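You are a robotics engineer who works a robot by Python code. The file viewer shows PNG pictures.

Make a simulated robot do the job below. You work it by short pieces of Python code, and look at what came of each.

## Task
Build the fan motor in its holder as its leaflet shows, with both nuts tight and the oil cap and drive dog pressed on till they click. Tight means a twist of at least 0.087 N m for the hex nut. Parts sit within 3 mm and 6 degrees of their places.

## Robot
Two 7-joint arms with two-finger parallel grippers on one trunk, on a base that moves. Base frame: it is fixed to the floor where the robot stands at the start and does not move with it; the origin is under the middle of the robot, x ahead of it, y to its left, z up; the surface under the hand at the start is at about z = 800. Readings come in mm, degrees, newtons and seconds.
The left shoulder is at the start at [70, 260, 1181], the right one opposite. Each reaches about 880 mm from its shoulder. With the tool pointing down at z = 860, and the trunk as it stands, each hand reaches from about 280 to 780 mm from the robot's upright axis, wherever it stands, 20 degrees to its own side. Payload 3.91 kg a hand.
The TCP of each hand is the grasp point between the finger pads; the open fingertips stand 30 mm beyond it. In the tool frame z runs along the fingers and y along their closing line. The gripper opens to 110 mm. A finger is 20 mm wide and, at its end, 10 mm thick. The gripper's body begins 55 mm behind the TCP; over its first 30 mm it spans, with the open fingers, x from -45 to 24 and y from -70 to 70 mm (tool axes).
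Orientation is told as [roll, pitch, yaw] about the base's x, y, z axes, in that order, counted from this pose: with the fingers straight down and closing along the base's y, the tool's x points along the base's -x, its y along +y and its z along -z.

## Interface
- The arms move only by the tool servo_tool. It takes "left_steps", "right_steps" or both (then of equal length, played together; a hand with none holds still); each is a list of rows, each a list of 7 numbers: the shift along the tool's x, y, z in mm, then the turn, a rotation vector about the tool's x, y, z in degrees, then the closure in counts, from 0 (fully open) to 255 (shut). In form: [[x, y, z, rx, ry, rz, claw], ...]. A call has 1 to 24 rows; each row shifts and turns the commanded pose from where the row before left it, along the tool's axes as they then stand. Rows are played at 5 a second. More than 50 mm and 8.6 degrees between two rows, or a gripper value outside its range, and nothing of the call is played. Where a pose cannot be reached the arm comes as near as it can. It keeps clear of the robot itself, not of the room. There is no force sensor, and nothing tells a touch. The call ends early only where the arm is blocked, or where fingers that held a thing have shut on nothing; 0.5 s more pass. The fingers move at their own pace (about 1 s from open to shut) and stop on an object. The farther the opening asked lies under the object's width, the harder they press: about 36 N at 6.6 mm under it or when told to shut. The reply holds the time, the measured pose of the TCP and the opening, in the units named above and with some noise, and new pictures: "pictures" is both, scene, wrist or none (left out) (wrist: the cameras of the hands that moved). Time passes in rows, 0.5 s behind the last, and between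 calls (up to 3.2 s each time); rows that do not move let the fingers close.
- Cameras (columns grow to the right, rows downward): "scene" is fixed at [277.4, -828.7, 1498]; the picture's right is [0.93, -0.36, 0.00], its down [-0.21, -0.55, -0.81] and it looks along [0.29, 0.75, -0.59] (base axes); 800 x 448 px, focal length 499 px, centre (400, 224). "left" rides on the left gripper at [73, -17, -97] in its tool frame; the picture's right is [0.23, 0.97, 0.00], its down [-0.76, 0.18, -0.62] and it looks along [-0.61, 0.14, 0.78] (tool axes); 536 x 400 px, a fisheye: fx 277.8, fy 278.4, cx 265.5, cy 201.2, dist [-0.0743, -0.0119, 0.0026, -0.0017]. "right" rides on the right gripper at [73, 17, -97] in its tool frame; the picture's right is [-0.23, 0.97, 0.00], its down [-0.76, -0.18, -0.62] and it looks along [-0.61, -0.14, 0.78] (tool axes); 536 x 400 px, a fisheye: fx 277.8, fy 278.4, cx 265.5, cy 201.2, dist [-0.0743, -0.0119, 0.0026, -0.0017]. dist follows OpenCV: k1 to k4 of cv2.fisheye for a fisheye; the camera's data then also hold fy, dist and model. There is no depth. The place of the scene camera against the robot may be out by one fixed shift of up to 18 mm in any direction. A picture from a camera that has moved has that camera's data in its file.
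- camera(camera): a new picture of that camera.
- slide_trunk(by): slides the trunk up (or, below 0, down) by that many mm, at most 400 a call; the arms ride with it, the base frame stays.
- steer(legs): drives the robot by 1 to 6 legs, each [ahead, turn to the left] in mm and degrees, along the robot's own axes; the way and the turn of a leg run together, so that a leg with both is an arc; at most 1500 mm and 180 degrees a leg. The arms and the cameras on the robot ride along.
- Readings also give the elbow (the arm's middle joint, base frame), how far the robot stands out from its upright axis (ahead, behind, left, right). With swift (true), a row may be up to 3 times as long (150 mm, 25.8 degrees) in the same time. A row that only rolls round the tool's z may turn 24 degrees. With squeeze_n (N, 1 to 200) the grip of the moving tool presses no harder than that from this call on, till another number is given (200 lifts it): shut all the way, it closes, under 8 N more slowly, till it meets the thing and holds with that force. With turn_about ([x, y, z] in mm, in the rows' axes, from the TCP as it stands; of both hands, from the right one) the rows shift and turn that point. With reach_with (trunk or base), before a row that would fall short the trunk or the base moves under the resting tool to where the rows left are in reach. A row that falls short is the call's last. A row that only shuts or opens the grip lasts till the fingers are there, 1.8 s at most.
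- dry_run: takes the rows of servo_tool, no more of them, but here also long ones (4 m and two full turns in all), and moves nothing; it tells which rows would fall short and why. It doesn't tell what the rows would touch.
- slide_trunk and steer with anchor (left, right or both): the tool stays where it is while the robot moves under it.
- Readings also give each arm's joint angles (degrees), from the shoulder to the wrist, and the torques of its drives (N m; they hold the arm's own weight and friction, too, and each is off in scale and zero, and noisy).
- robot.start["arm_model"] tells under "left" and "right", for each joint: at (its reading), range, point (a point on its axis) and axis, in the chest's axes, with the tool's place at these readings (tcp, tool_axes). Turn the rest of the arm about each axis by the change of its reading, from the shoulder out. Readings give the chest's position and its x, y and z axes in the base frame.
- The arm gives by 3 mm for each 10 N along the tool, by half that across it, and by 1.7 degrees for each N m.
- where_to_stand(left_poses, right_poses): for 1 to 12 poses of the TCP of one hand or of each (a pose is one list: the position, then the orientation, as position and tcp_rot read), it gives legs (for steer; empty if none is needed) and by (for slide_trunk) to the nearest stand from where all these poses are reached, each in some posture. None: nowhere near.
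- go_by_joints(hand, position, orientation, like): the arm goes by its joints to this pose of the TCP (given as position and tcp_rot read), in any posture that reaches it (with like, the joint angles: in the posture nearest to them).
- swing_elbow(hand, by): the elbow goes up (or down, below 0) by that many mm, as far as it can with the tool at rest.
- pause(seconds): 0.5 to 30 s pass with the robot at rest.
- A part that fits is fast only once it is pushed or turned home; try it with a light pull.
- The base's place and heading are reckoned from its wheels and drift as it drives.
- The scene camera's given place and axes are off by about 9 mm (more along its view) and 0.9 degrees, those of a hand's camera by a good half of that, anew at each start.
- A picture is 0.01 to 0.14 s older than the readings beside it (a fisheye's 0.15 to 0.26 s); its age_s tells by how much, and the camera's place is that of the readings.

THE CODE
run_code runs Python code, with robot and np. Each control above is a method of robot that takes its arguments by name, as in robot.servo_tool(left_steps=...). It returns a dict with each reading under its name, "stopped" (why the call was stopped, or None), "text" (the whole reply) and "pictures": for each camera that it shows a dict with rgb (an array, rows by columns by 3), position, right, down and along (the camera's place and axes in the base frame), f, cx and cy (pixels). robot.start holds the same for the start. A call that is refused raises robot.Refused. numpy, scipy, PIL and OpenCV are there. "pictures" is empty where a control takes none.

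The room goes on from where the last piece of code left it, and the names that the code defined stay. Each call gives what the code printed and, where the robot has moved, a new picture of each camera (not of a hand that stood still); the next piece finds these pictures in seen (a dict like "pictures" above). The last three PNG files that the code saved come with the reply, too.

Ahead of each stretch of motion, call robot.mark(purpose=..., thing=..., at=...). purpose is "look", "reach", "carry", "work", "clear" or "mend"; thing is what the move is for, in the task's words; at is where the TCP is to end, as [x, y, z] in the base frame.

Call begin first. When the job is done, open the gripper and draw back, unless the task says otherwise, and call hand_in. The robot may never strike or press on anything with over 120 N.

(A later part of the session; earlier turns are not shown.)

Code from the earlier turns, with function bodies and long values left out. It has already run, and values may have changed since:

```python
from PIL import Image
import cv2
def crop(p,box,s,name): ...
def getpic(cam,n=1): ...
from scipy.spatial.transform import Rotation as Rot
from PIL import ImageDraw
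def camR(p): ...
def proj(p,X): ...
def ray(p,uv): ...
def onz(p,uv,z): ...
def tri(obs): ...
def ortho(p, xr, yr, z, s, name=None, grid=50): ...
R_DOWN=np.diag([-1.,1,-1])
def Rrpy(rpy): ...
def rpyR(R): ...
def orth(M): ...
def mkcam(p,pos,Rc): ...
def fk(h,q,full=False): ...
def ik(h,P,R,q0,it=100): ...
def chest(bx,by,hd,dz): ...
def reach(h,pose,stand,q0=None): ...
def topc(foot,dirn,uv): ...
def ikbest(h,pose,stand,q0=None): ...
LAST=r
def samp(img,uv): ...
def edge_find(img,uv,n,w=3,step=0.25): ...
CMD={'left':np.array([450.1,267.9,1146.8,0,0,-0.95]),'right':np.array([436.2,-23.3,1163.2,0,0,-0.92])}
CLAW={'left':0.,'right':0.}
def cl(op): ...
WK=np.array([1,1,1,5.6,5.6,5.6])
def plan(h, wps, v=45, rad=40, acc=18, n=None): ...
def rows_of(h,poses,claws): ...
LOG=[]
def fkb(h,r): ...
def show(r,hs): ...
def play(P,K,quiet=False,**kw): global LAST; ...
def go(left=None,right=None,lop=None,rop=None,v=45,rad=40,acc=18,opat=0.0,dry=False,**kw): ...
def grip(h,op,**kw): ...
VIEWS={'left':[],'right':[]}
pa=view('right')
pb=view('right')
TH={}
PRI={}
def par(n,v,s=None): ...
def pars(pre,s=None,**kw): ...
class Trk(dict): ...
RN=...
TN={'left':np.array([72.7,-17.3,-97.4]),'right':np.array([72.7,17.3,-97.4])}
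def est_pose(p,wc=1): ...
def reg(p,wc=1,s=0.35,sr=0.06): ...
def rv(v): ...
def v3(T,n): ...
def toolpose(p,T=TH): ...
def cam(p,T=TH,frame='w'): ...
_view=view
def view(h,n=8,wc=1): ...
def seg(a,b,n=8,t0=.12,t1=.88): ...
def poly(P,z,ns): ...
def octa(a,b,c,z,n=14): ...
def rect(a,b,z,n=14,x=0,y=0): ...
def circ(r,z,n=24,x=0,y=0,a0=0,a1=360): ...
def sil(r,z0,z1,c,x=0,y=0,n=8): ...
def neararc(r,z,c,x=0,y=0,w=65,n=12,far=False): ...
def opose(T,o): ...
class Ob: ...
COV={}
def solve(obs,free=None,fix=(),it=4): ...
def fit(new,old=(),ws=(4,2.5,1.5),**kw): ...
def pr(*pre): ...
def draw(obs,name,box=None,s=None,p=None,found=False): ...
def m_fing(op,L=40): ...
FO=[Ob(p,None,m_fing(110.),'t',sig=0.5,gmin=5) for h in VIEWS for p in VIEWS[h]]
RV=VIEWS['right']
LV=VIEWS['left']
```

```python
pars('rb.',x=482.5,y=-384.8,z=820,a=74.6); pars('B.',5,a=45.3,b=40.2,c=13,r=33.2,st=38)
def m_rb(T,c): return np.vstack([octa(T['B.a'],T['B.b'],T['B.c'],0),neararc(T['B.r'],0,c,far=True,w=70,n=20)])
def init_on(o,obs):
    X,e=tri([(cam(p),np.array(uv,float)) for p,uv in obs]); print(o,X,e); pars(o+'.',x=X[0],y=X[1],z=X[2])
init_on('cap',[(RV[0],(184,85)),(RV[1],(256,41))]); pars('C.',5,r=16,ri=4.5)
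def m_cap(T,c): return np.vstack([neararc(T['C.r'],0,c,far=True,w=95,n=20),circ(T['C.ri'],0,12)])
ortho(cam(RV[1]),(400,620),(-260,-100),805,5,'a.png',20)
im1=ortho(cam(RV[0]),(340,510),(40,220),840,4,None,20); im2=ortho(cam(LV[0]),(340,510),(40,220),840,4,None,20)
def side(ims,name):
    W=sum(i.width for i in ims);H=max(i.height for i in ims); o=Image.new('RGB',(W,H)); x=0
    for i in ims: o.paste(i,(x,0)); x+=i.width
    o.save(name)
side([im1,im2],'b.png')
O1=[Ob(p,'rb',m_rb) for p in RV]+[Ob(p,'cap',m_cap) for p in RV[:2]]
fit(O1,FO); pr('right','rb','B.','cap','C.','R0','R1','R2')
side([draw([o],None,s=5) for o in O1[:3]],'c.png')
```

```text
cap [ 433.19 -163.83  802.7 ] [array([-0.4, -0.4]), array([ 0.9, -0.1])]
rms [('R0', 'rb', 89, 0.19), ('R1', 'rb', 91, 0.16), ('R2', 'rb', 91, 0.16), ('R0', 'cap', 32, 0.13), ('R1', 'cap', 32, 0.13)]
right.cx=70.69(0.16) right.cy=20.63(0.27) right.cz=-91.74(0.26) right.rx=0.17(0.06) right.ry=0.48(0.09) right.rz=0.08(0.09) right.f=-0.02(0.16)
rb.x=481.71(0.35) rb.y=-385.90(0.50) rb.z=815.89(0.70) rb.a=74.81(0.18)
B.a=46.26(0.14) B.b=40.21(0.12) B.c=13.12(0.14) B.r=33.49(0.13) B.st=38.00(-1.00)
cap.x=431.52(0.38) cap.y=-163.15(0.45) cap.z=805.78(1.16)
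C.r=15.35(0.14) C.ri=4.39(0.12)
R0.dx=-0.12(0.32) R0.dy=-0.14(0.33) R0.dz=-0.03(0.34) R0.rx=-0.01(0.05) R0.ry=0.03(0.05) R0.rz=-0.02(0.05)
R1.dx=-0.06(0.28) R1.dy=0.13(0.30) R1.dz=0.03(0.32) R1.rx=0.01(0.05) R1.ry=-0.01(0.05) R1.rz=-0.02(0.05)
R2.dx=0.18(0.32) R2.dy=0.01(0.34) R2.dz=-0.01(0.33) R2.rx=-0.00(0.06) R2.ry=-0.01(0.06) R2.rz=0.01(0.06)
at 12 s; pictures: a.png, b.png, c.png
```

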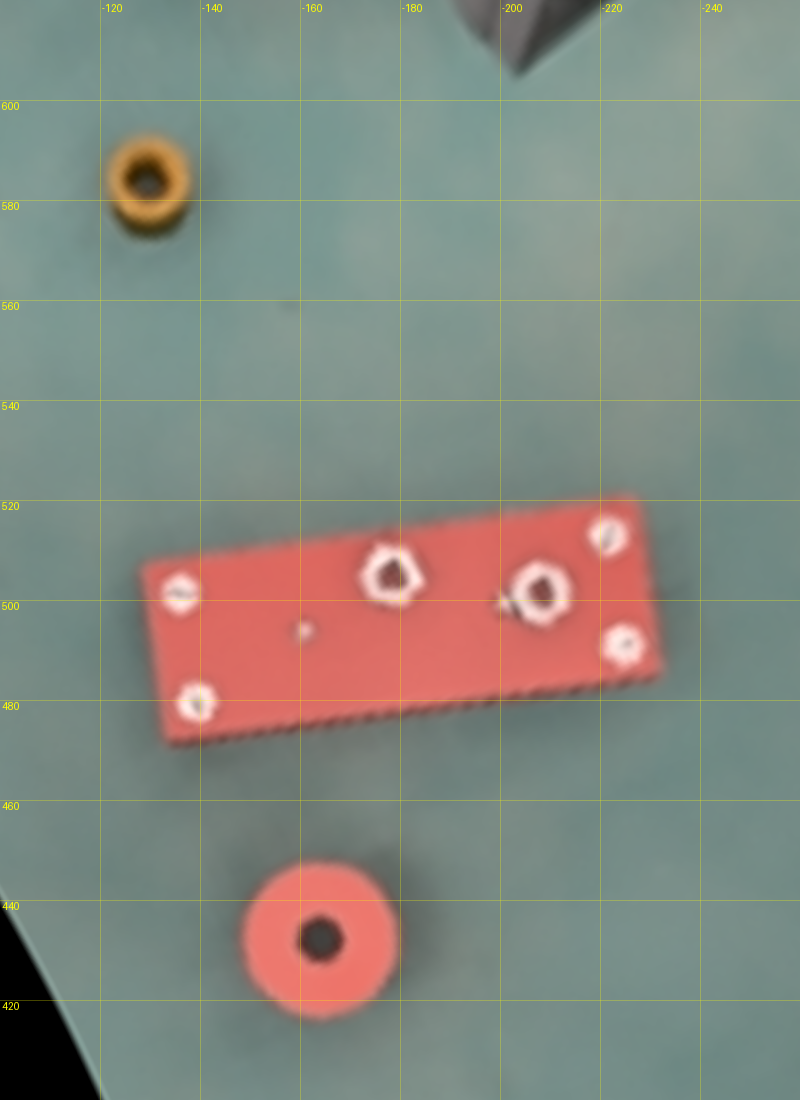

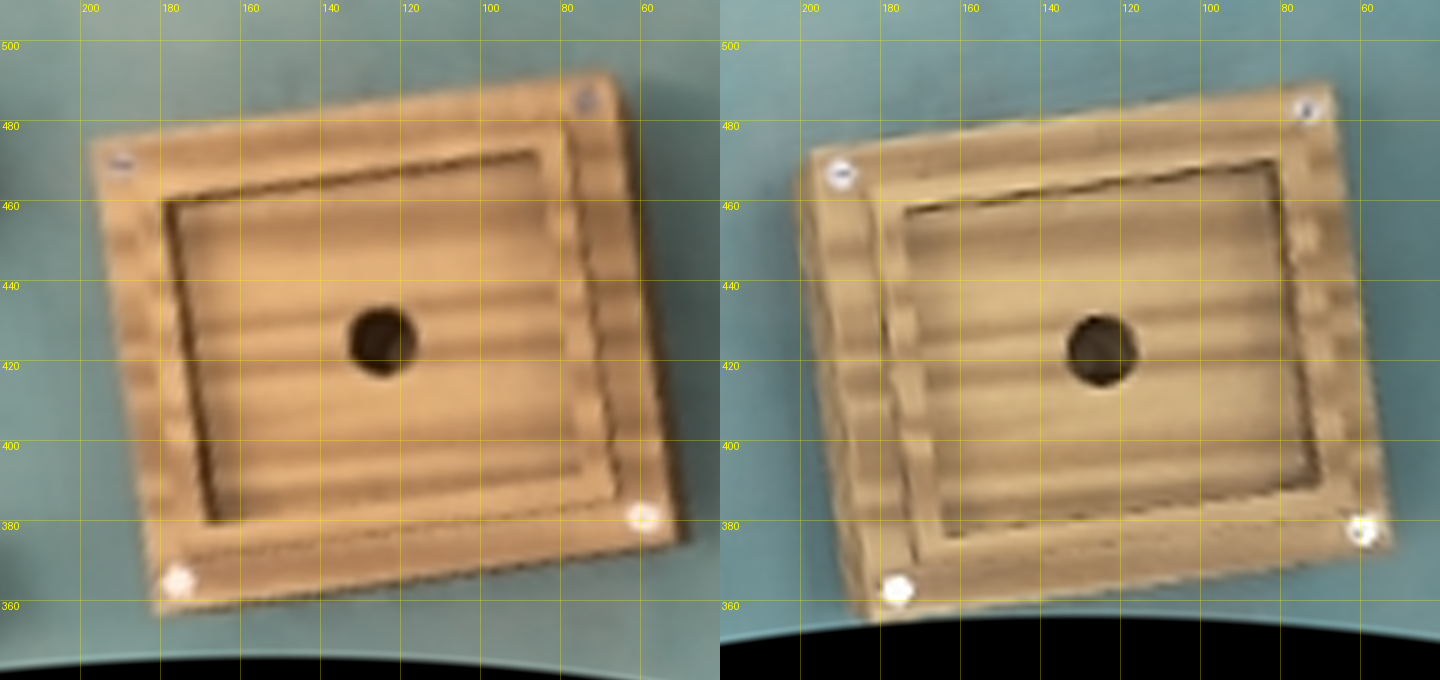

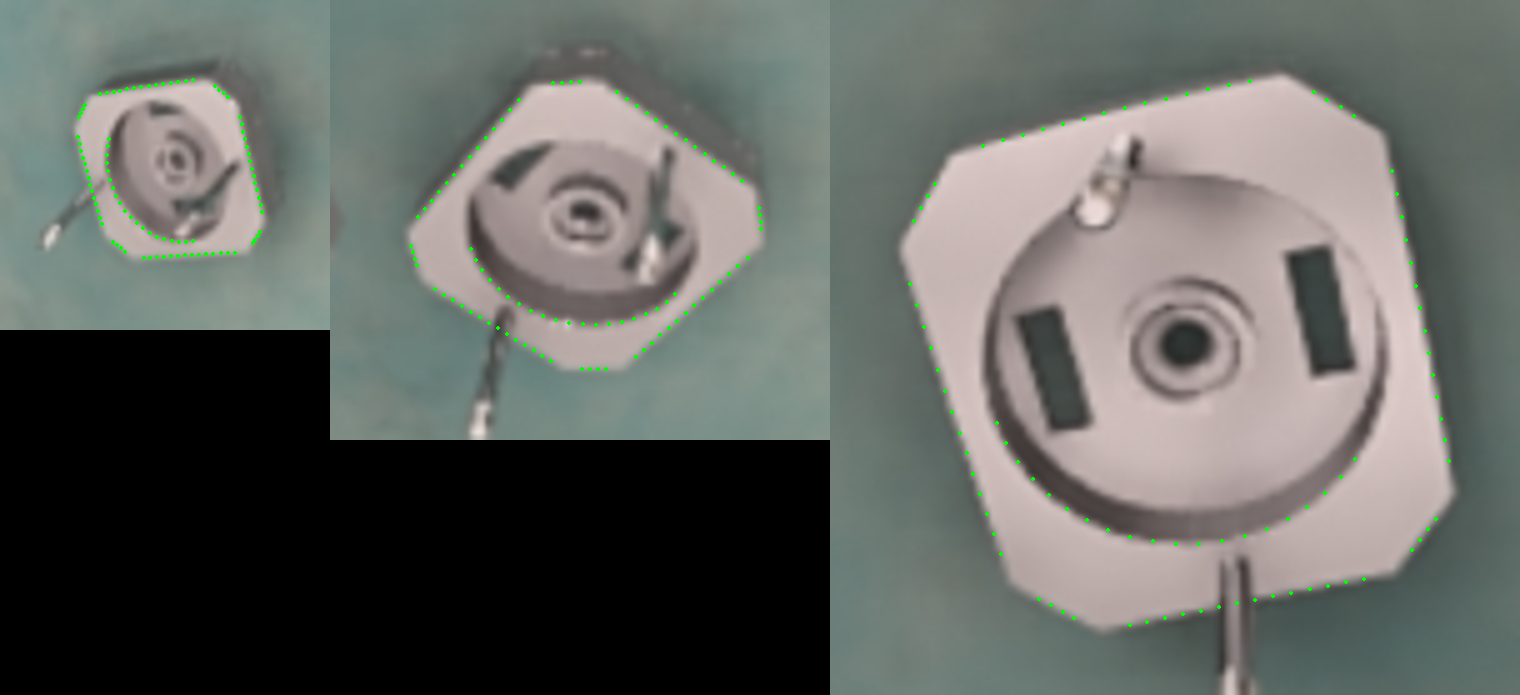

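```python
pars('ho.',x=423,y=124.5,z=839,a=97.5); pars('H.',4,a=66,b=60,pa=47,pb=41,ra=55,rb=49,h=6,r=9,sa=58.5,sb=52.5,sr=4,t=42)
def faces(a,b,z,c,want,n=12,m=0.08):
    # sides of a rectangle whose outward normal faces the camera (want=1) or faces away (want=-1)
    out=[]
    for (nx,ny),(p,q) in zip([(1,0),(0,1),(-1,0),(0,-1)],[((a,-b),(a,b)),((a,b),(-a,b)),((-a,b),(-a,-b)),((-a,-b),(a,-b))]):
        d=nx*(c[0]-p[0])+ny*(c[1]-p[1])
        if want*d>m*abs(c[2]-z): out.append(seg([*p,z],[*q,z],n))
    return np.vstack(out) if out else np.zeros((0,6))
def frozen(fn):
    st={}
    def g(T,c):
        if 'c' not in st: st['c']=c.copy()
        return fn(T,st['c'])
    return g
def m_ho(T,c): return np.vstack([faces(T['H.a'],T['H.b'],0,c,-1,m=0),circ(T['H.r'],0,16)]+[circ(T['H.sr'],0.3,8,x*T['H.sa'],y*T['H.sb']) for x in(-1,1) for y in (-1,1)])
pars('pl.',x=496,y=-180.5,z=803,a=97.5); pars('P.',4,a=50,b=18,sa=43,sb=11,sr=4)
def m_pl(T,c): return np.vstack([faces(T['P.a'],T['P.b'],0,c,-1,m=0,n=8)]+[circ(T['P.sr'],0.3,8,x*T['P.sa'],y*T['P.sb']) for x in(-1,1) for y in (-1,1)])
pars('b1.',x=583,y=-129.5,z=808); pars('U.',3,r=8.3,ri=4.5,h=11)
def m_bush(T,c): return np.vstack([circ(T['U.r'],0,20),circ(T['U.ri'],0,12),neararc(T['U.r'],-T['U.h'],c,w=50,n=8)])
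par('B.h',20,4)
def octa_near(a,b,c_,z,c,n=12,m=0.15):
    P=[(a,-b+c_),(a,b-c_),(a-c_,b),(-a+c_,b),(-a,b-c_),(-a,-b+c_),(-a+c_,-b),(a-c_,-b)]; out=[]
    for i in range(8):
        nx,ny=np.cos(i*np.pi/4),np.sin(i*np.pi/4)
        if nx*(c[0]-P[i][0])+ny*(c[1]-P[i][1])>m*abs(c[2]-z): out.append(seg([*P[i],z],[*P[(i+1)%8],z],n if i%2==0 else 4,.2,.8))
    return np.vstack(out) if out else np.zeros((0,6))
O2=[Ob(p,'ho',frozen(m_ho)) for p in (RV[0],LV[0])]+[Ob(p,'pl',frozen(m_pl)) for p in RV[:2]]+[Ob(p,'b1',m_bush) for p in RV[:2]]+[Ob(RV[1],'rb',frozen(lambda T,c:octa_near(T['B.a'],T['B.b'],T['B.c'],-T['B.h'],c)),gmin=3)]
fit(O2,FO+O1,ws=(3,2,1.5)); pr('right','left','rb','B.','ho','H.','pl','P.','b1','U.','cap')
ALL=FO+O1+O2
side([draw([o],None,s=5) for o in O2[:2]],'a.png');side([draw([o],None,s=5) for o in O2[2:]],'b.png')
print('leaflet corner',tri([(cam(RV[0]),np.array((241.5,175))),(cam(RV[1]),np.array((1233,294))/3-.5)]))
print('stud tip',tri([(cam(RV[1]),np.array((600,735))/3-.5),(cam(RV[2]),np.array((802,535))/3-.5)]))
```

```text
rms [('R0', 'ho', 65, 0.2), ('L0', 'ho', 66, 0.15), ('R0', 'pl', 42, 0.24), ('R1', 'pl', 48, 0.14), ('R0', 'b1', 22, 0.38), ('R1', 'b1', 35, 0.22), ('R1', 'rb', 23, 0.37)]
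right.cx=70.73(0.15) right.cy=20.64(0.23) right.cz=-91.68(0.24) right.rx=0.18(0.06) right.ry=0.45(0.08) right.rz=0.07(0.07) right.f=-0.03(0.14)
left.cx=71.08(0.27) left.cy=-14.93(0.39) left.cz=-87.53(0.34) left.rx=0.28(0.11) left.ry=-0.14(0.13) left.rz=0.31(0.12) left.f=-0.03(0.17)
rb.x=481.70(0.34) rb.y=-385.92(0.50) rb.z=816.02(0.68) rb.a=74.82(0.17)
B.a=46.26(0.14) B.b=40.19(0.12) B.c=13.13(0.14) B.r=33.48(0.13) B.st=38.00(-1.00) B.h=17.64(0.43)
ho.x=423.70(0.61) ho.y=124.27(0.43) ho.z=838.90(1.57) ho.a=97.59(0.13)
H.a=66.01(0.29) H.b=59.65(0.25) H.pa=47.00(-1.00) H.pb=41.00(-1.00) H.ra=55.00(-1.00) H.rb=49.00(-1.00) H.h=6.00(-1.00) H.r=8.79(0.12) H.sa=58.89(0.22) H.sb=52.80(0.24) H.sr=3.59(0.12) H.t=42.00(-1.00)
pl.x=495.73(0.45) pl.y=-179.96(0.49) pl.z=803.06(1.28) pl.a=97.61(0.15)
P.a=50.50(0.27) P.b=18.29(0.20) P.sa=43.37(0.20) P.sb=11.07(0.12) P.sr=3.75(0.08)
b1.x=583.44(0.81) b1.y=-128.97(0.50) b1.z=804.83(1.49)
U.r=8.07(0.15) U.ri=4.23(0.15) U.h=0.60(0.56)
cap.x=431.45(0.35) cap.y=-163.21(0.43) cap.z=805.94(1.16)
leaflet corner (array([ 639.01, -121.69,  795.98]), [array([-0. , -0.2]), array([0.2, 0.2])])
stud tip (array([ 472.35, -422.16,  869.62]), [array([-0.2,  0.1]), array([ 0.1, -0.4])])
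at 12 s; pictures: a.png, b.png
```

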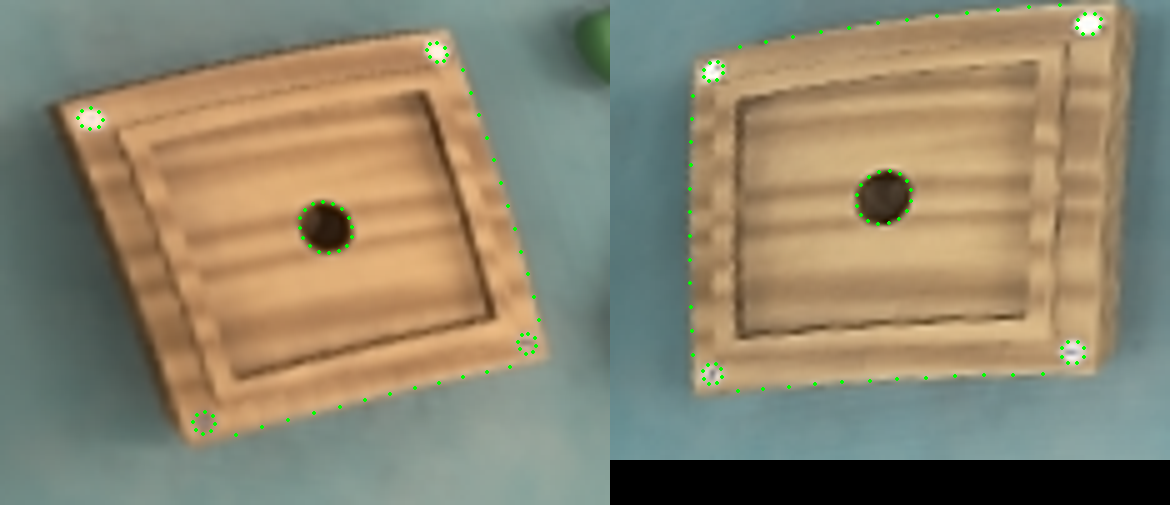

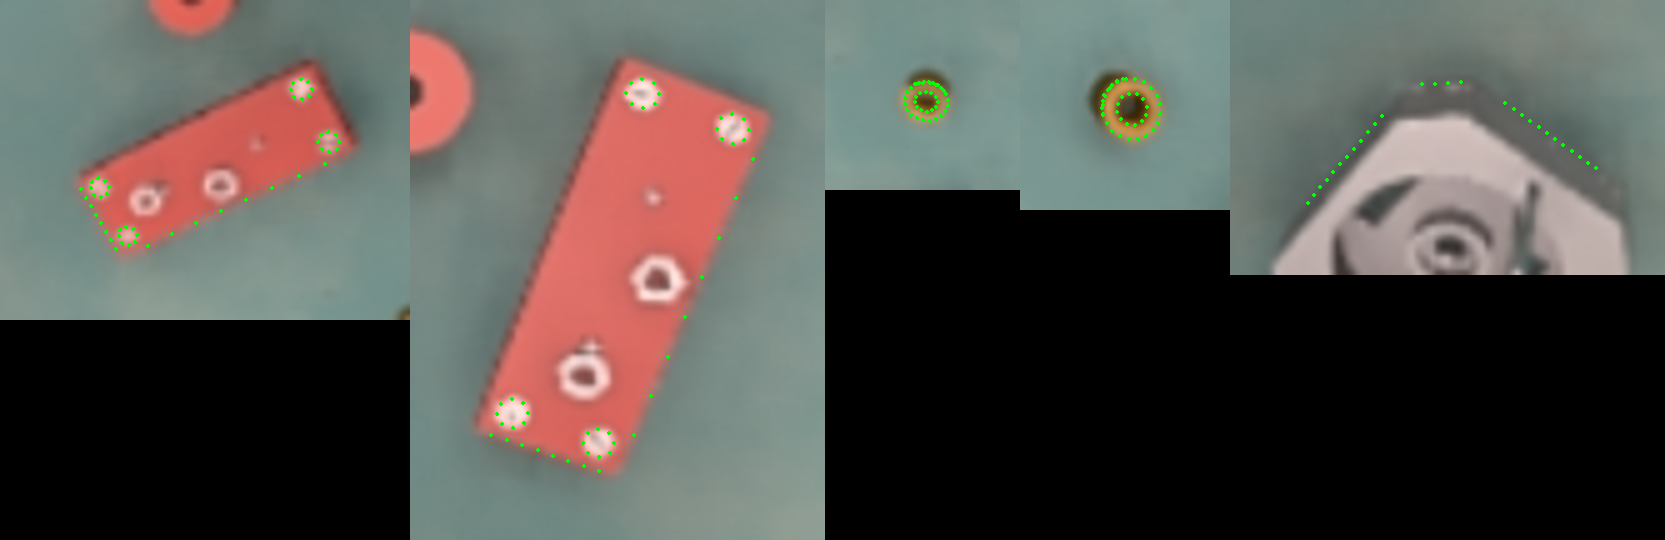

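```python
ALL=[o for o in ALL if o.o!='b1']; TH['U.h']=10
robot.mark(purpose="reach",thing="rear end bell with the studs",at=[481.6,-385.3,836.5])
go(right=[[481.6,-385.3,900,-105.1],[481.6,-385.3,836.5,-105.1]],rop=98,v=35,acc=12)
p1=view('right')
grip('right',0)
p2=view('right')
def nofing(p,op,m=3):
    # True where a pixel is not hidden by the fingers or the gripper's body
    c=cam(p,TH,'t'); M=np.zeros((400,536),np.uint8)
    for s in (-1,1):
        for z0,z1,t0,t1 in ((30,0,10,12),(0,-25,18,20),(-25,-58,20,22)):
            X=np.array([[x,s*(op/2+k*t),z] for x in (-10,10) for z,t in ((z0,t0),(z1,t1)) for k in (0,1)])
            cv2.fillConvexPoly(M,cv2.convexHull(proj(c,X).round().astype(np.int32)),1)
    b=[(0,290),(130,285),(300,267),(450,238),(536,215),(536,400),(0,400)]
    if p['hand']=='left': b=[(0,225),(65,240),(220,277),(400,294),(536,296),(536,400),(0,400)]
    cv2.fillPoly(M,[np.array(b,np.int32)],1)
    M=cv2.dilate(M,np.ones((2*m+1,2*m+1),np.uint8))
    return lambda uv: M[np.clip(uv[:,1].round().astype(int),0,399),np.clip(uv[:,0].round().astype(int),0,535)]==0
def to_tool(o,p,new,tilt=0.5):
    P,R=toolpose(p); t,Ro=opose(TH,o); F=R@R_DOWN; q=F.T@(t-P)
    pars(new+'.',x=q[0],y=q[1],z=q[2])
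    if o+'.a' in TH: M=F.T@Ro; par(new+'.a',np.degrees(np.arctan2(M[1,0],M[0,0])))
    if tilt: pars(new+'.',tilt,tx=0,ty=0)
O=[Ob(p1,'rb',m_rb,keep=nofing(p1,p1['read']['right_opening']))]
fit(O,ALL); ALL+=O; pr('right','rb','B.')
to_tool('rb',p2,'rbh',1); Oh=[Ob(p2,'rbh',m_rb,'t',keep=nofing(p2,80))]; fit(Oh,free=['rbh']); pr('rbh')
draw(Oh,'a.png',box=(130,30,420,300))
```

```text
right cmd [ 481.6 -385.3  836.5    0.     0.  -105.1] read [480.9, -386.5, 835.0] [0.0, -0.2, -105.1] fk [ 479.66 -388.18  835.75] op 97.8 
   q [101.9, 72.5, -123.4, 105.9, -67.9, -2.5, -133.9] tq [12.3, -3.61, 7.79, 1.23, 0.15, 0.0, -0.09]
   t 13.6 stopped None chest [84.3, 138.5, 1180.2] [-691.0, 249.0]
right cmd [ 481.6 -385.3  836.5    0.     0.  -105.1] read [480.6, -386.2, 835.1] [0.0, -0.1, -105.1] fk [ 479.19 -388.2   835.76] op 79.1 
   q [101.9, 72.6, -123.4, 106.0, -67.9, -2.6, -133.9] tq [12.45, -2.94, 7.81, 0.72, 0.22, 0.15, -0.15]
   t 14.7 stopped None chest [84.3, 138.7, 1180.2] [-691.0, 249.0]
rms [('R3', 'rb', 88, 0.24)]
right.cx=70.80(0.14) right.cy=20.75(0.20) right.cz=-91.50(0.22) right.rx=0.22(0.05) right.ry=0.38(0.07) right.rz=0.10(0.07) right.f=-0.07(0.13)
rb.x=481.68(0.24) rb.y=-385.64(0.34) rb.z=817.17(0.45) rb.a=74.82(0.12)
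B.a=46.11(0.12) B.b=40.14(0.10) B.c=13.15(0.09) B.r=33.41(0.10) B.st=38.00(-1.00) B.h=17.57(0.43)
rms [('R4', 'rbh', 72, 0.24)]
rbh.x=-1.07(0.06) rbh.y=-0.36(0.07) rbh.z=-18.66(0.13) rbh.a=179.75(0.13) rbh.tx=0.02(0.20) rbh.ty=0.19(0.15)
at 15 s; pictures: scene, right, a.png
```

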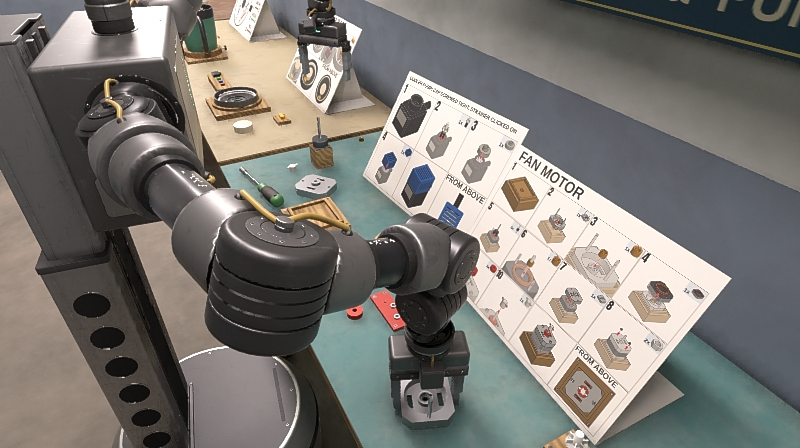

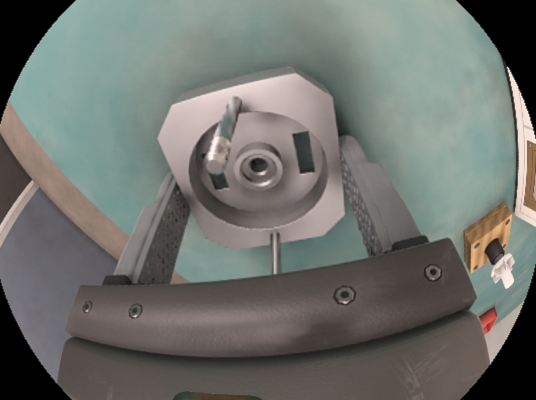

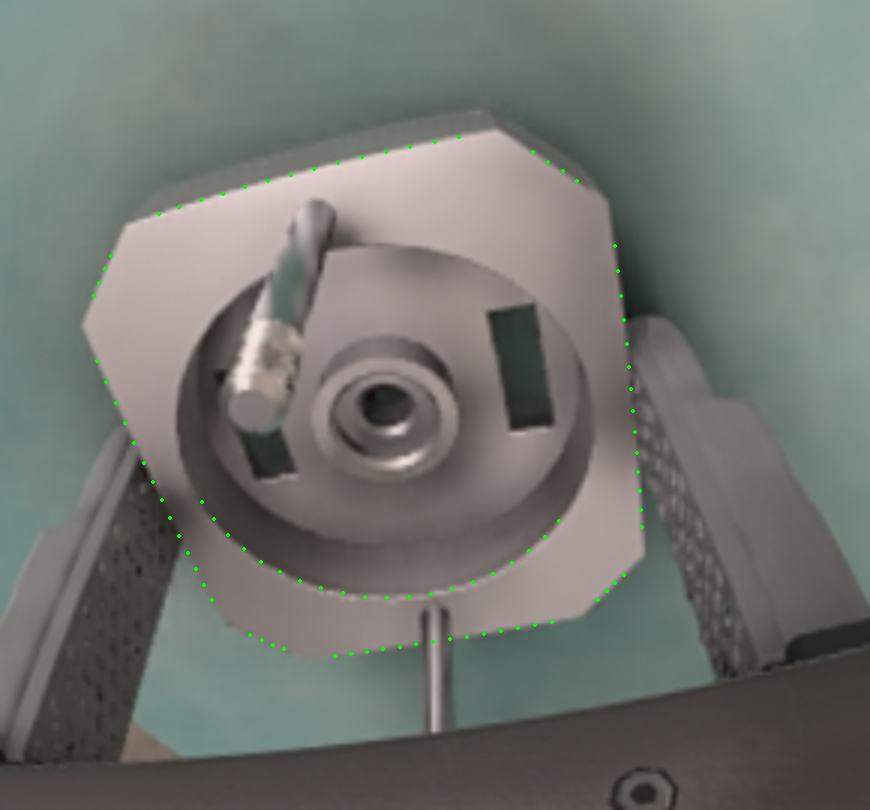

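```python
def chest_mean():
    C=np.mean([l[1]['chest position'] for l in LOG],0); R=orth(np.mean([np.array(l[1]['chest axes']).T for l in LOG],0)); return C,R
def fkb(h,r):
    P,RR=fk(h,r[h+'_joint angles']); C,Rc=chest_mean()
    return Rc@P+C,orth(Rc@RR)
def tcp_for(held,xy,yaw):
    return np.array(xy[:2])-(rv([0,0,yaw])@v3(TH,held+'.'))[:2]
yaw=TH['ho.a']-TH['rbh.a']; xy=tcp_for('rbh',v3(TH,'ho.'),yaw); print(yaw,xy)
robot.mark(purpose="carry",thing="rear end bell into the holder",at=[xy[0],xy[1],877])
W=[[481.6,-385.3,925,-105.1],[xy[0],xy[1],925,yaw],[xy[0],xy[1],897,yaw]]
go(right=W,dry=True)
go(right=W,rad=[70,25,0],acc=12)
p3=view('right')
crop(p3,(100,0,440,300),4,'a.png')
```

```text
-82.1485407427662 [424.42 123.11]
16 every row is in reach
right cmd [424.42 123.11 897.     0.     0.   -82.15] read [423.1, 123.8, 897.2] [0.0, 0.1, -82.4] fk [424.1  122.85 896.48] op 79.1 
   q [102.2, -3.9, -107.7, 123.6, -67.8, 0.1, -62.8] tq [18.25, 0.88, 8.12, 0.75, 0.11, -0.03, -0.08]
   t 18.7 stopped None chest [85.8, 140.1, 1182.3] [-691.0, 249.0]
at 19 s; pictures: scene, right, a.png
```

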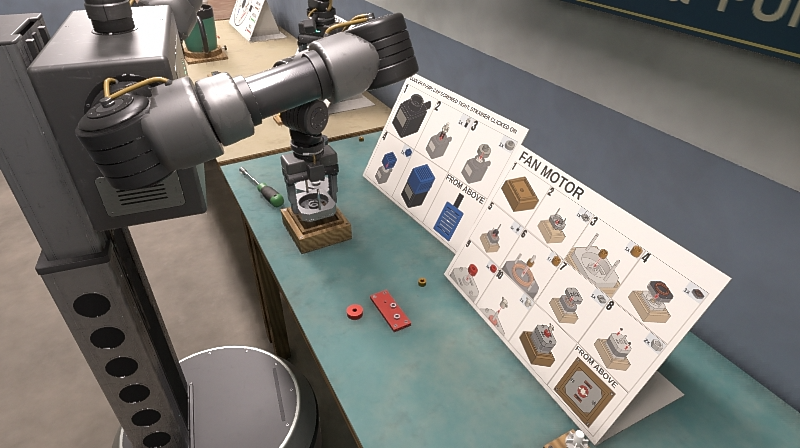

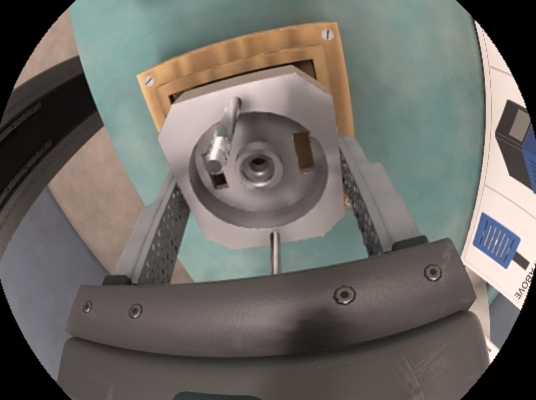

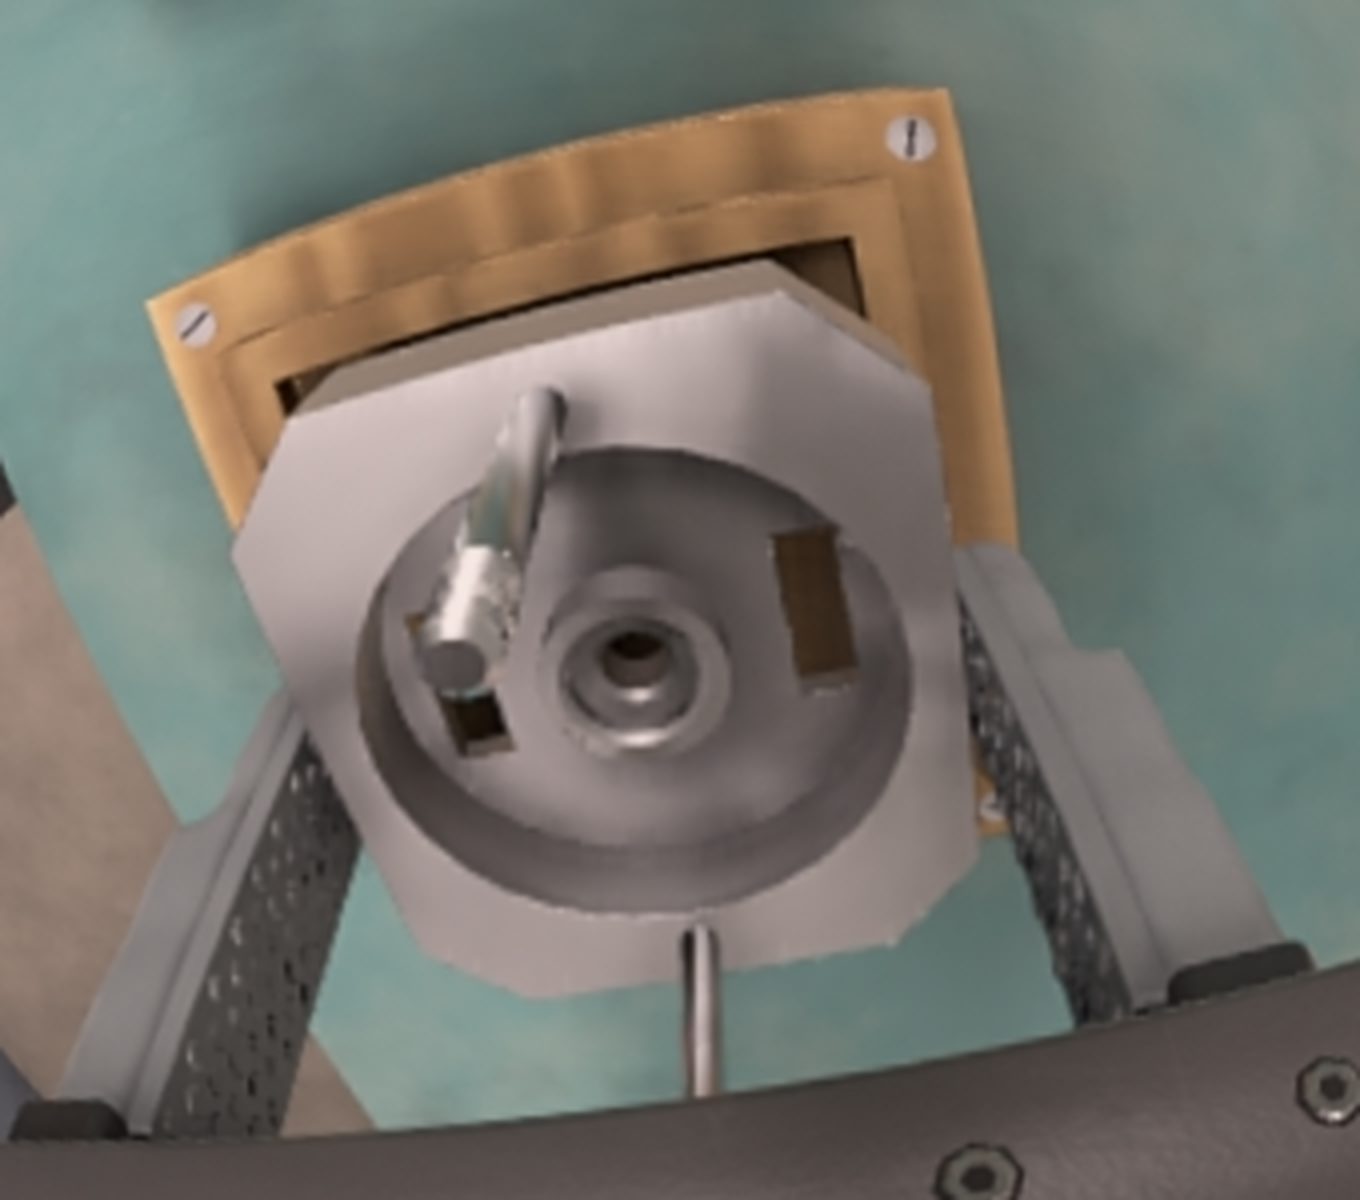

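```python
def rereg():
    for h in VIEWS:
        for p in VIEWS[h]: p['P'],p['R']=est_pose(p,p.get('wc',1))
rereg()
def m_ho2(T,c):
    a,b=T['H.a'],T['H.b']; pa,pb,hh=T['H.pa'],T['H.pb'],T['H.h']
    return np.vstack([seg([a,-b,0],[a,b,0],20,.03,.97),seg([a,-b,0],[5,-b,0],12),seg([a,b,0],[32,b,0],10)]+[circ(T['H.sr'],0.3,10,T['H.sa'],y*T['H.sb']) for y in (-1,1)]+[seg([pa,-pb,hh],[pa,-pb+10,hh],5),seg([pa,pb,hh],[pa,pb-6,hh],4),seg([pa,-pb,hh],[pa-8,-pb,hh],5),seg([pa,pb,hh],[pa-4,pb,hh],4)])
O=[Ob(p3,'ho',m_ho2)]; fit(O,ALL); ALL+=O; pr('right','ho','H.',p3['id'])
Oh=[Ob(p3,'rbh',m_rb,'t',keep=nofing(p3,80)),Ob(p3,'rbh',frozen(lambda T,c:octa_near(T['B.a'],T['B.b'],T['B.c'],-T['B.h'],c)),'t')]
fit(Oh,free=['rbh','B.h'],ws=(2,1.5)); pr('rbh','B.')
def held_world(p,o):
    P,R=toolpose(p); F=R@R_DOWN; t,Ro=opose(TH,o); M=F@Ro
    return P+F@t,np.degrees(np.arctan2(M[1,0],M[0,0])),M[:,2]
print(held_world(p3,'rbh'))
# hub and studs, from the close pictures
pars('B.',3,hr=11,hi=8.5,hz=-7,fz=-14,sh=54,sr=2.5,tr=3)
def m_hub(T,c): return np.vstack([circ(T['B.hr'],T['B.hz'],24),circ(T['B.hi'],T['B.hz'],24)])
Ob_=[Ob(p2,'rbh',m_hub,'t',gmin=3),Ob(p2,'rbh',lambda T,c:neararc(T['B.r'],T['B.fz'],c,far=True),'t',gmin=2),Ob(p2,'rbh',lambda T,c:np.vstack([sil(T['B.sr'],2,20,c,x=-T['B.st']),sil(T['B.sr'],2,38,c,x=T['B.st']),circ(2.0,T['B.sh'],12,x=T['B.st'])]),'t',gmin=3)]
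fit(Ob_,free=['B.hr','B.hi','B.hz','B.fz','B.s']); pr('B.')
draw(O+Oh,'a.png'); draw(Ob_,'b.png')
```

```text
rms [('R5', 'ho', 74, 0.2)]
right.cx=70.75(0.13) right.cy=20.60(0.17) right.cz=-91.73(0.20) right.rx=0.20(0.05) right.ry=0.48(0.07) right.rz=0.03(0.06) right.f=0.00(0.11)
ho.x=423.18(0.31) ho.y=123.62(0.28) ho.z=836.43(0.61) ho.a=97.75(0.08)
H.a=66.71(0.17) H.b=59.75(0.18) H.pa=46.35(0.20) H.pb=40.71(0.22) H.ra=55.00(-1.00) H.rb=49.00(-1.00) H.h=7.59(0.64) H.r=8.81(0.13) H.sa=58.67(0.15) H.sb=52.80(0.16) H.sr=3.48(0.06) H.t=42.00(-1.00)
R5.dx=0.40(0.30) R5.dy=0.53(0.28) R5.dz=0.39(0.33) R5.rx=0.02(0.06) R5.ry=-0.02(0.06) R5.rz=-0.03(0.06)
rms [('R5', 'rbh', 72, 0.34), ('R5', 'rbh', 12, 0.13)]
rbh.x=-1.19(0.06) rbh.y=-0.43(0.08) rbh.z=-18.64(0.15) rbh.a=179.98(0.13) rbh.tx=0.29(0.20) rbh.ty=-0.02(0.16)
B.a=45.99(0.11) B.b=40.07(0.09) B.c=13.12(0.09) B.r=33.35(0.09) B.st=38.00(-1.00) B.h=21.65(0.51)
(array([424.26, 125.09, 878.66]), np.float64(97.61365549466669), array([-0.01, -0.  ,  1.  ]))
rms [('R4', 'rbh', 34, 0.48), ('R4', 'rbh', 11, 0.58), ('R4', 'rbh', 24, 0.58)]
B.a=45.99(0.11) B.b=40.07(0.09) B.c=13.12(0.09) B.r=33.35(0.09) B.st=38.42(0.08) B.h=21.65(0.51) B.hr=11.22(0.10) B.hi=8.80(0.06) B.hz=-8.71(0.11) B.fz=-14.54(0.15) B.sh=52.53(0.25) B.sr=2.78(0.04) B.tr=3.00(-1.00)
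at 19 s; pictures: a.png, b.png
```

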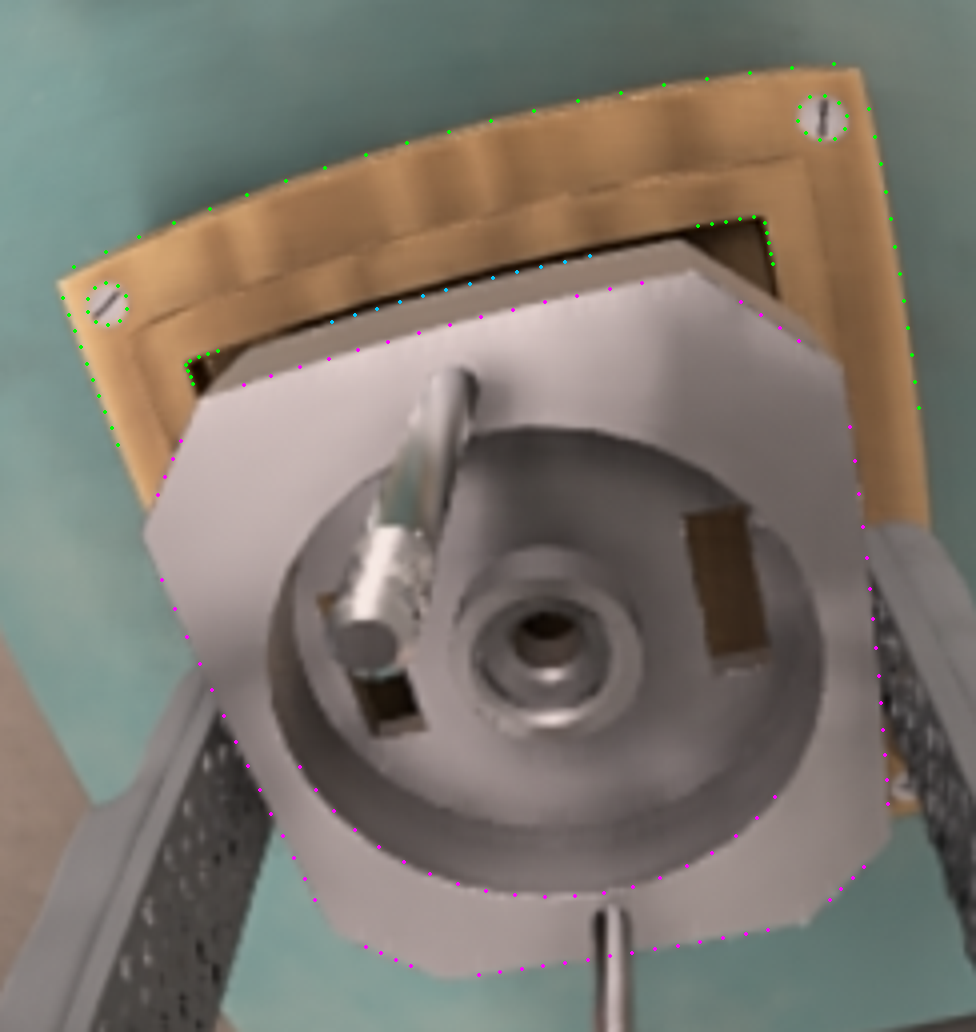

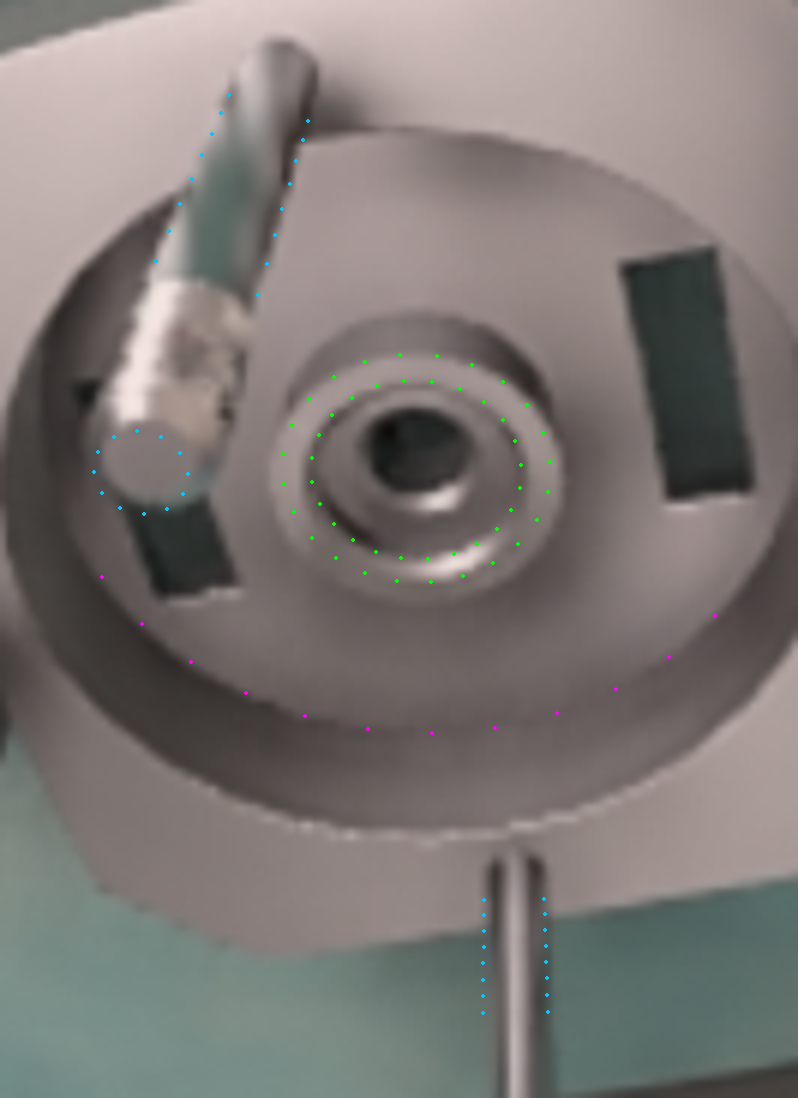

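```python
x,y=CMD['right'][0]-1.08,CMD['right'][1]-1.6; yaw=CMD['right'][5]+0.2
robot.mark(purpose="carry",thing="rear end bell into the holder",at=[x,y,875])
go(right=[[x,y,891,yaw],[x,y,875,yaw]],v=5,rad=3,acc=4)
p4=view('right')
O=[Ob(p4,'ho',m_ho2)]; fit(O,ALL); pr('ho','H.',p4['id'])
Oh=[Ob(p4,'rbh',m_rb,'t',keep=nofing(p4,80))]
fit(Oh,free=['rbh'],ws=(3,1.5)); pr('rbh'); print(held_world(p4,'rbh'))
draw(O+Oh,'a.png')
```

```text
right cmd [423.34 121.51 875.     0.     0.   -81.95] read [423.8, 122.0, 878.4] [0.0, 0.1, -82.1] fk [422.71 121.22 877.86] op 79.1 
   q [99.8, -4.3, -109.6, 122.9, -67.6, -2.6, -63.9] tq [14.65, 0.17, 6.2, 1.9, 0.52, 0.73, -0.13]
   t 20.0 stopped None chest [85.5, 140.3, 1182.5] [-691.0, 249.0]
rms [('R6', 'ho', 72, 0.15)]
ho.x=423.23(0.24) ho.y=123.55(0.24) ho.z=837.19(0.50) ho.a=97.71(0.07)
H.a=66.61(0.15) H.b=59.62(0.17) H.pa=46.43(0.16) H.pb=40.63(0.17) H.ra=55.00(-1.00) H.rb=49.00(-1.00) H.h=7.66(0.42) H.r=8.80(0.12) H.sa=58.58(0.14) H.sb=52.74(0.15) H.sr=3.42(0.04) H.t=42.00(-1.00)
R6.dx=-0.09(0.23) R6.dy=0.12(0.22) R6.dz=-0.44(0.26) R6.rx=-0.01(0.06) R6.ry=-0.00(0.06) R6.rz=0.02(0.05)
rms [('R6', 'rbh', 71, 0.21)]
rbh.x=-1.29(0.06) rbh.y=-0.27(0.08) rbh.z=-18.43(0.14) rbh.a=179.97(0.14) rbh.tx=0.10(0.20) rbh.ty=0.21(0.15)
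(array([422.53, 123.09, 858.15]), np.float64(97.9713689022434), array([-0.  , -0.01,  1.  ]))
at 20 s; pictures: scene, right, a.png
```

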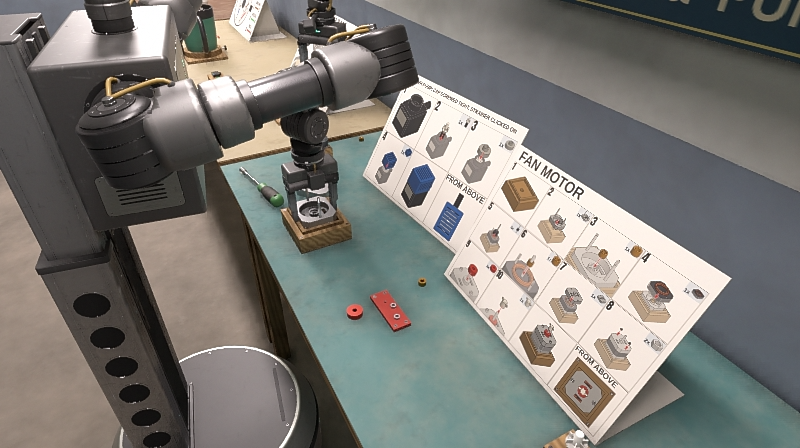

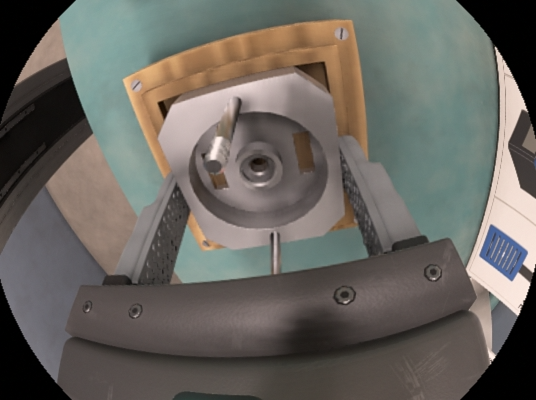

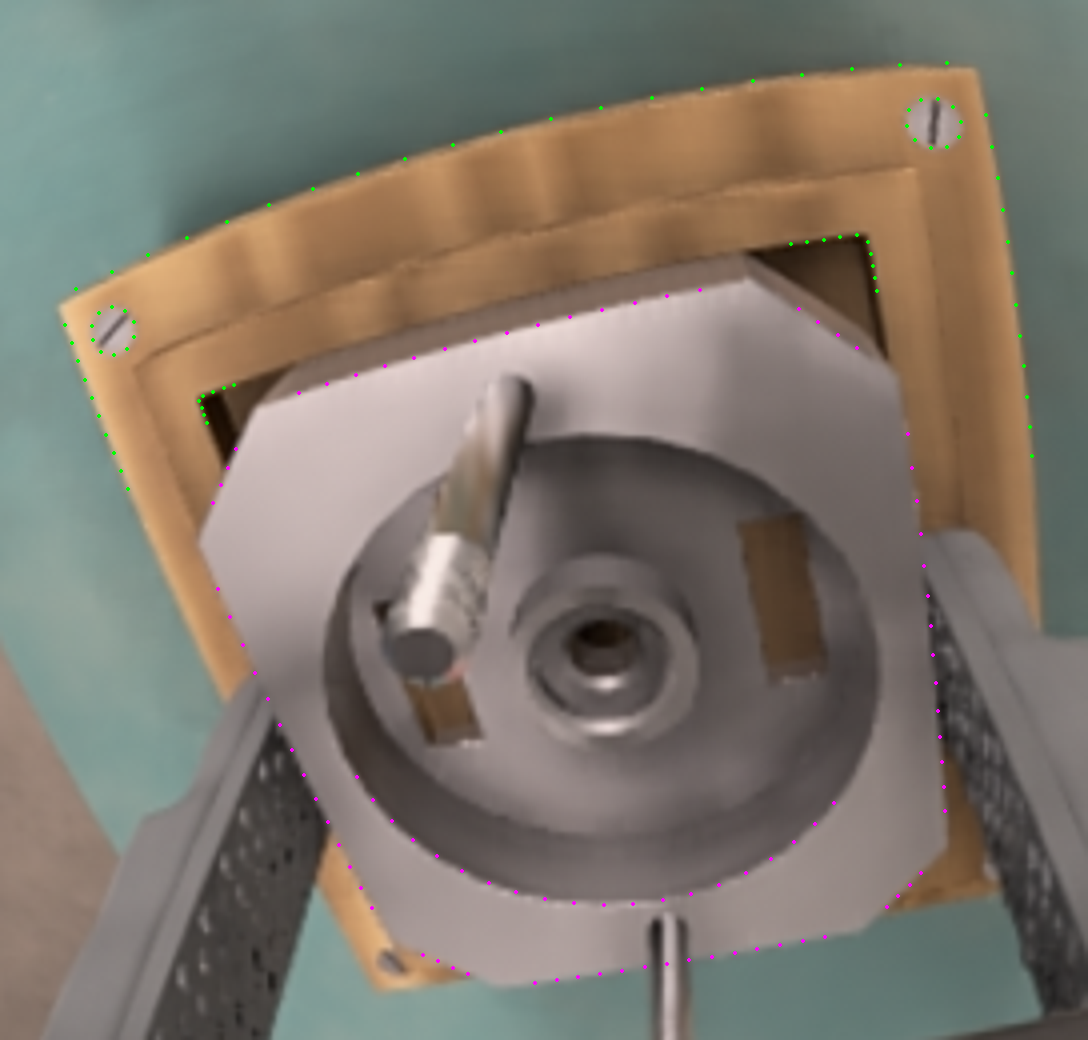

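```python
p4['wc']=0; rereg(); ALL+=O
robot.mark(purpose="clear",thing="rear end bell",at=[x,y,960])
play({'right':[np.array([x,y,877,0,0,yaw])]*3},{'right':[cl(96)]*3})
p5=view('right')
robot.mark(purpose="reach",thing="lower bush",at=[583.4,-129,832])
W=[[x,y,975,yaw],[560,-90,960,-82],[583.4,-128.7,875,-82]]
go(right=W,rop=36,opat=0.45,dry=True)
go(right=W,rop=36,opat=0.45,rad=[25,60,0],acc=14)
p6=view('right')
pars('rb2.',x=422.9,y=123.3,z=858.5,a=97.9)
O=[Ob(p5,'rb2',m_rb,keep=nofing(p5,96)),Ob(p5,'ho',m_ho2)]; fit(O,ALL); ALL+=O; pr('rb2','ho')
crop(p5,(225,130,295,200),12,'a.png'); crop(p6,(180,80,340,240),6,'b.png')
```

```text
right cmd [423.34 121.51 877.     0.     0.   -81.95] read [421.6, 122.7, 877.9] [0.1, 0.0, -82.1] fk [421.34 120.78 877.95] op 96.3 
   q [99.8, -4.4, -109.6, 123.3, -67.7, -2.9, -63.3] tq [16.73, 0.37, 6.64, 0.82, 0.06, -0.17, -0.1]
   t 20.7 stopped None chest [85.5, 140.3, 1182.2] [-691.0, 249.0]
12 every row is in reach
right cmd [ 583.4 -128.7  875.     0.     0.   -82. ] read [581.8, -130.7, 875.4] [0.0, 0.2, -82.0] fk [ 582.35 -130.57  875.01] op 36.4 
   q [102.1, 34.2, -119.2, 107.2, -65.6, 3.1, -117.8] tq [20.31, -1.33, 7.99, 0.65, 0.09, -0.02, -0.08]
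   t 23.8 stopped None chest [85.6, 140.0, 1182.8] [-691.0, 249.0]
rms [('R7', 'rb2', 88, 0.23), ('R7', 'ho', 74, 0.15)]
rb2.x=422.67(0.21) rb2.y=123.48(0.24) rb2.z=856.41(0.33) rb2.a=97.87(0.14)
ho.x=423.44(0.21) ho.y=123.62(0.22) ho.z=838.13(0.46) ho.a=97.67(0.06)
at 24 s; pictures: scene, right, a.png, b.png
```

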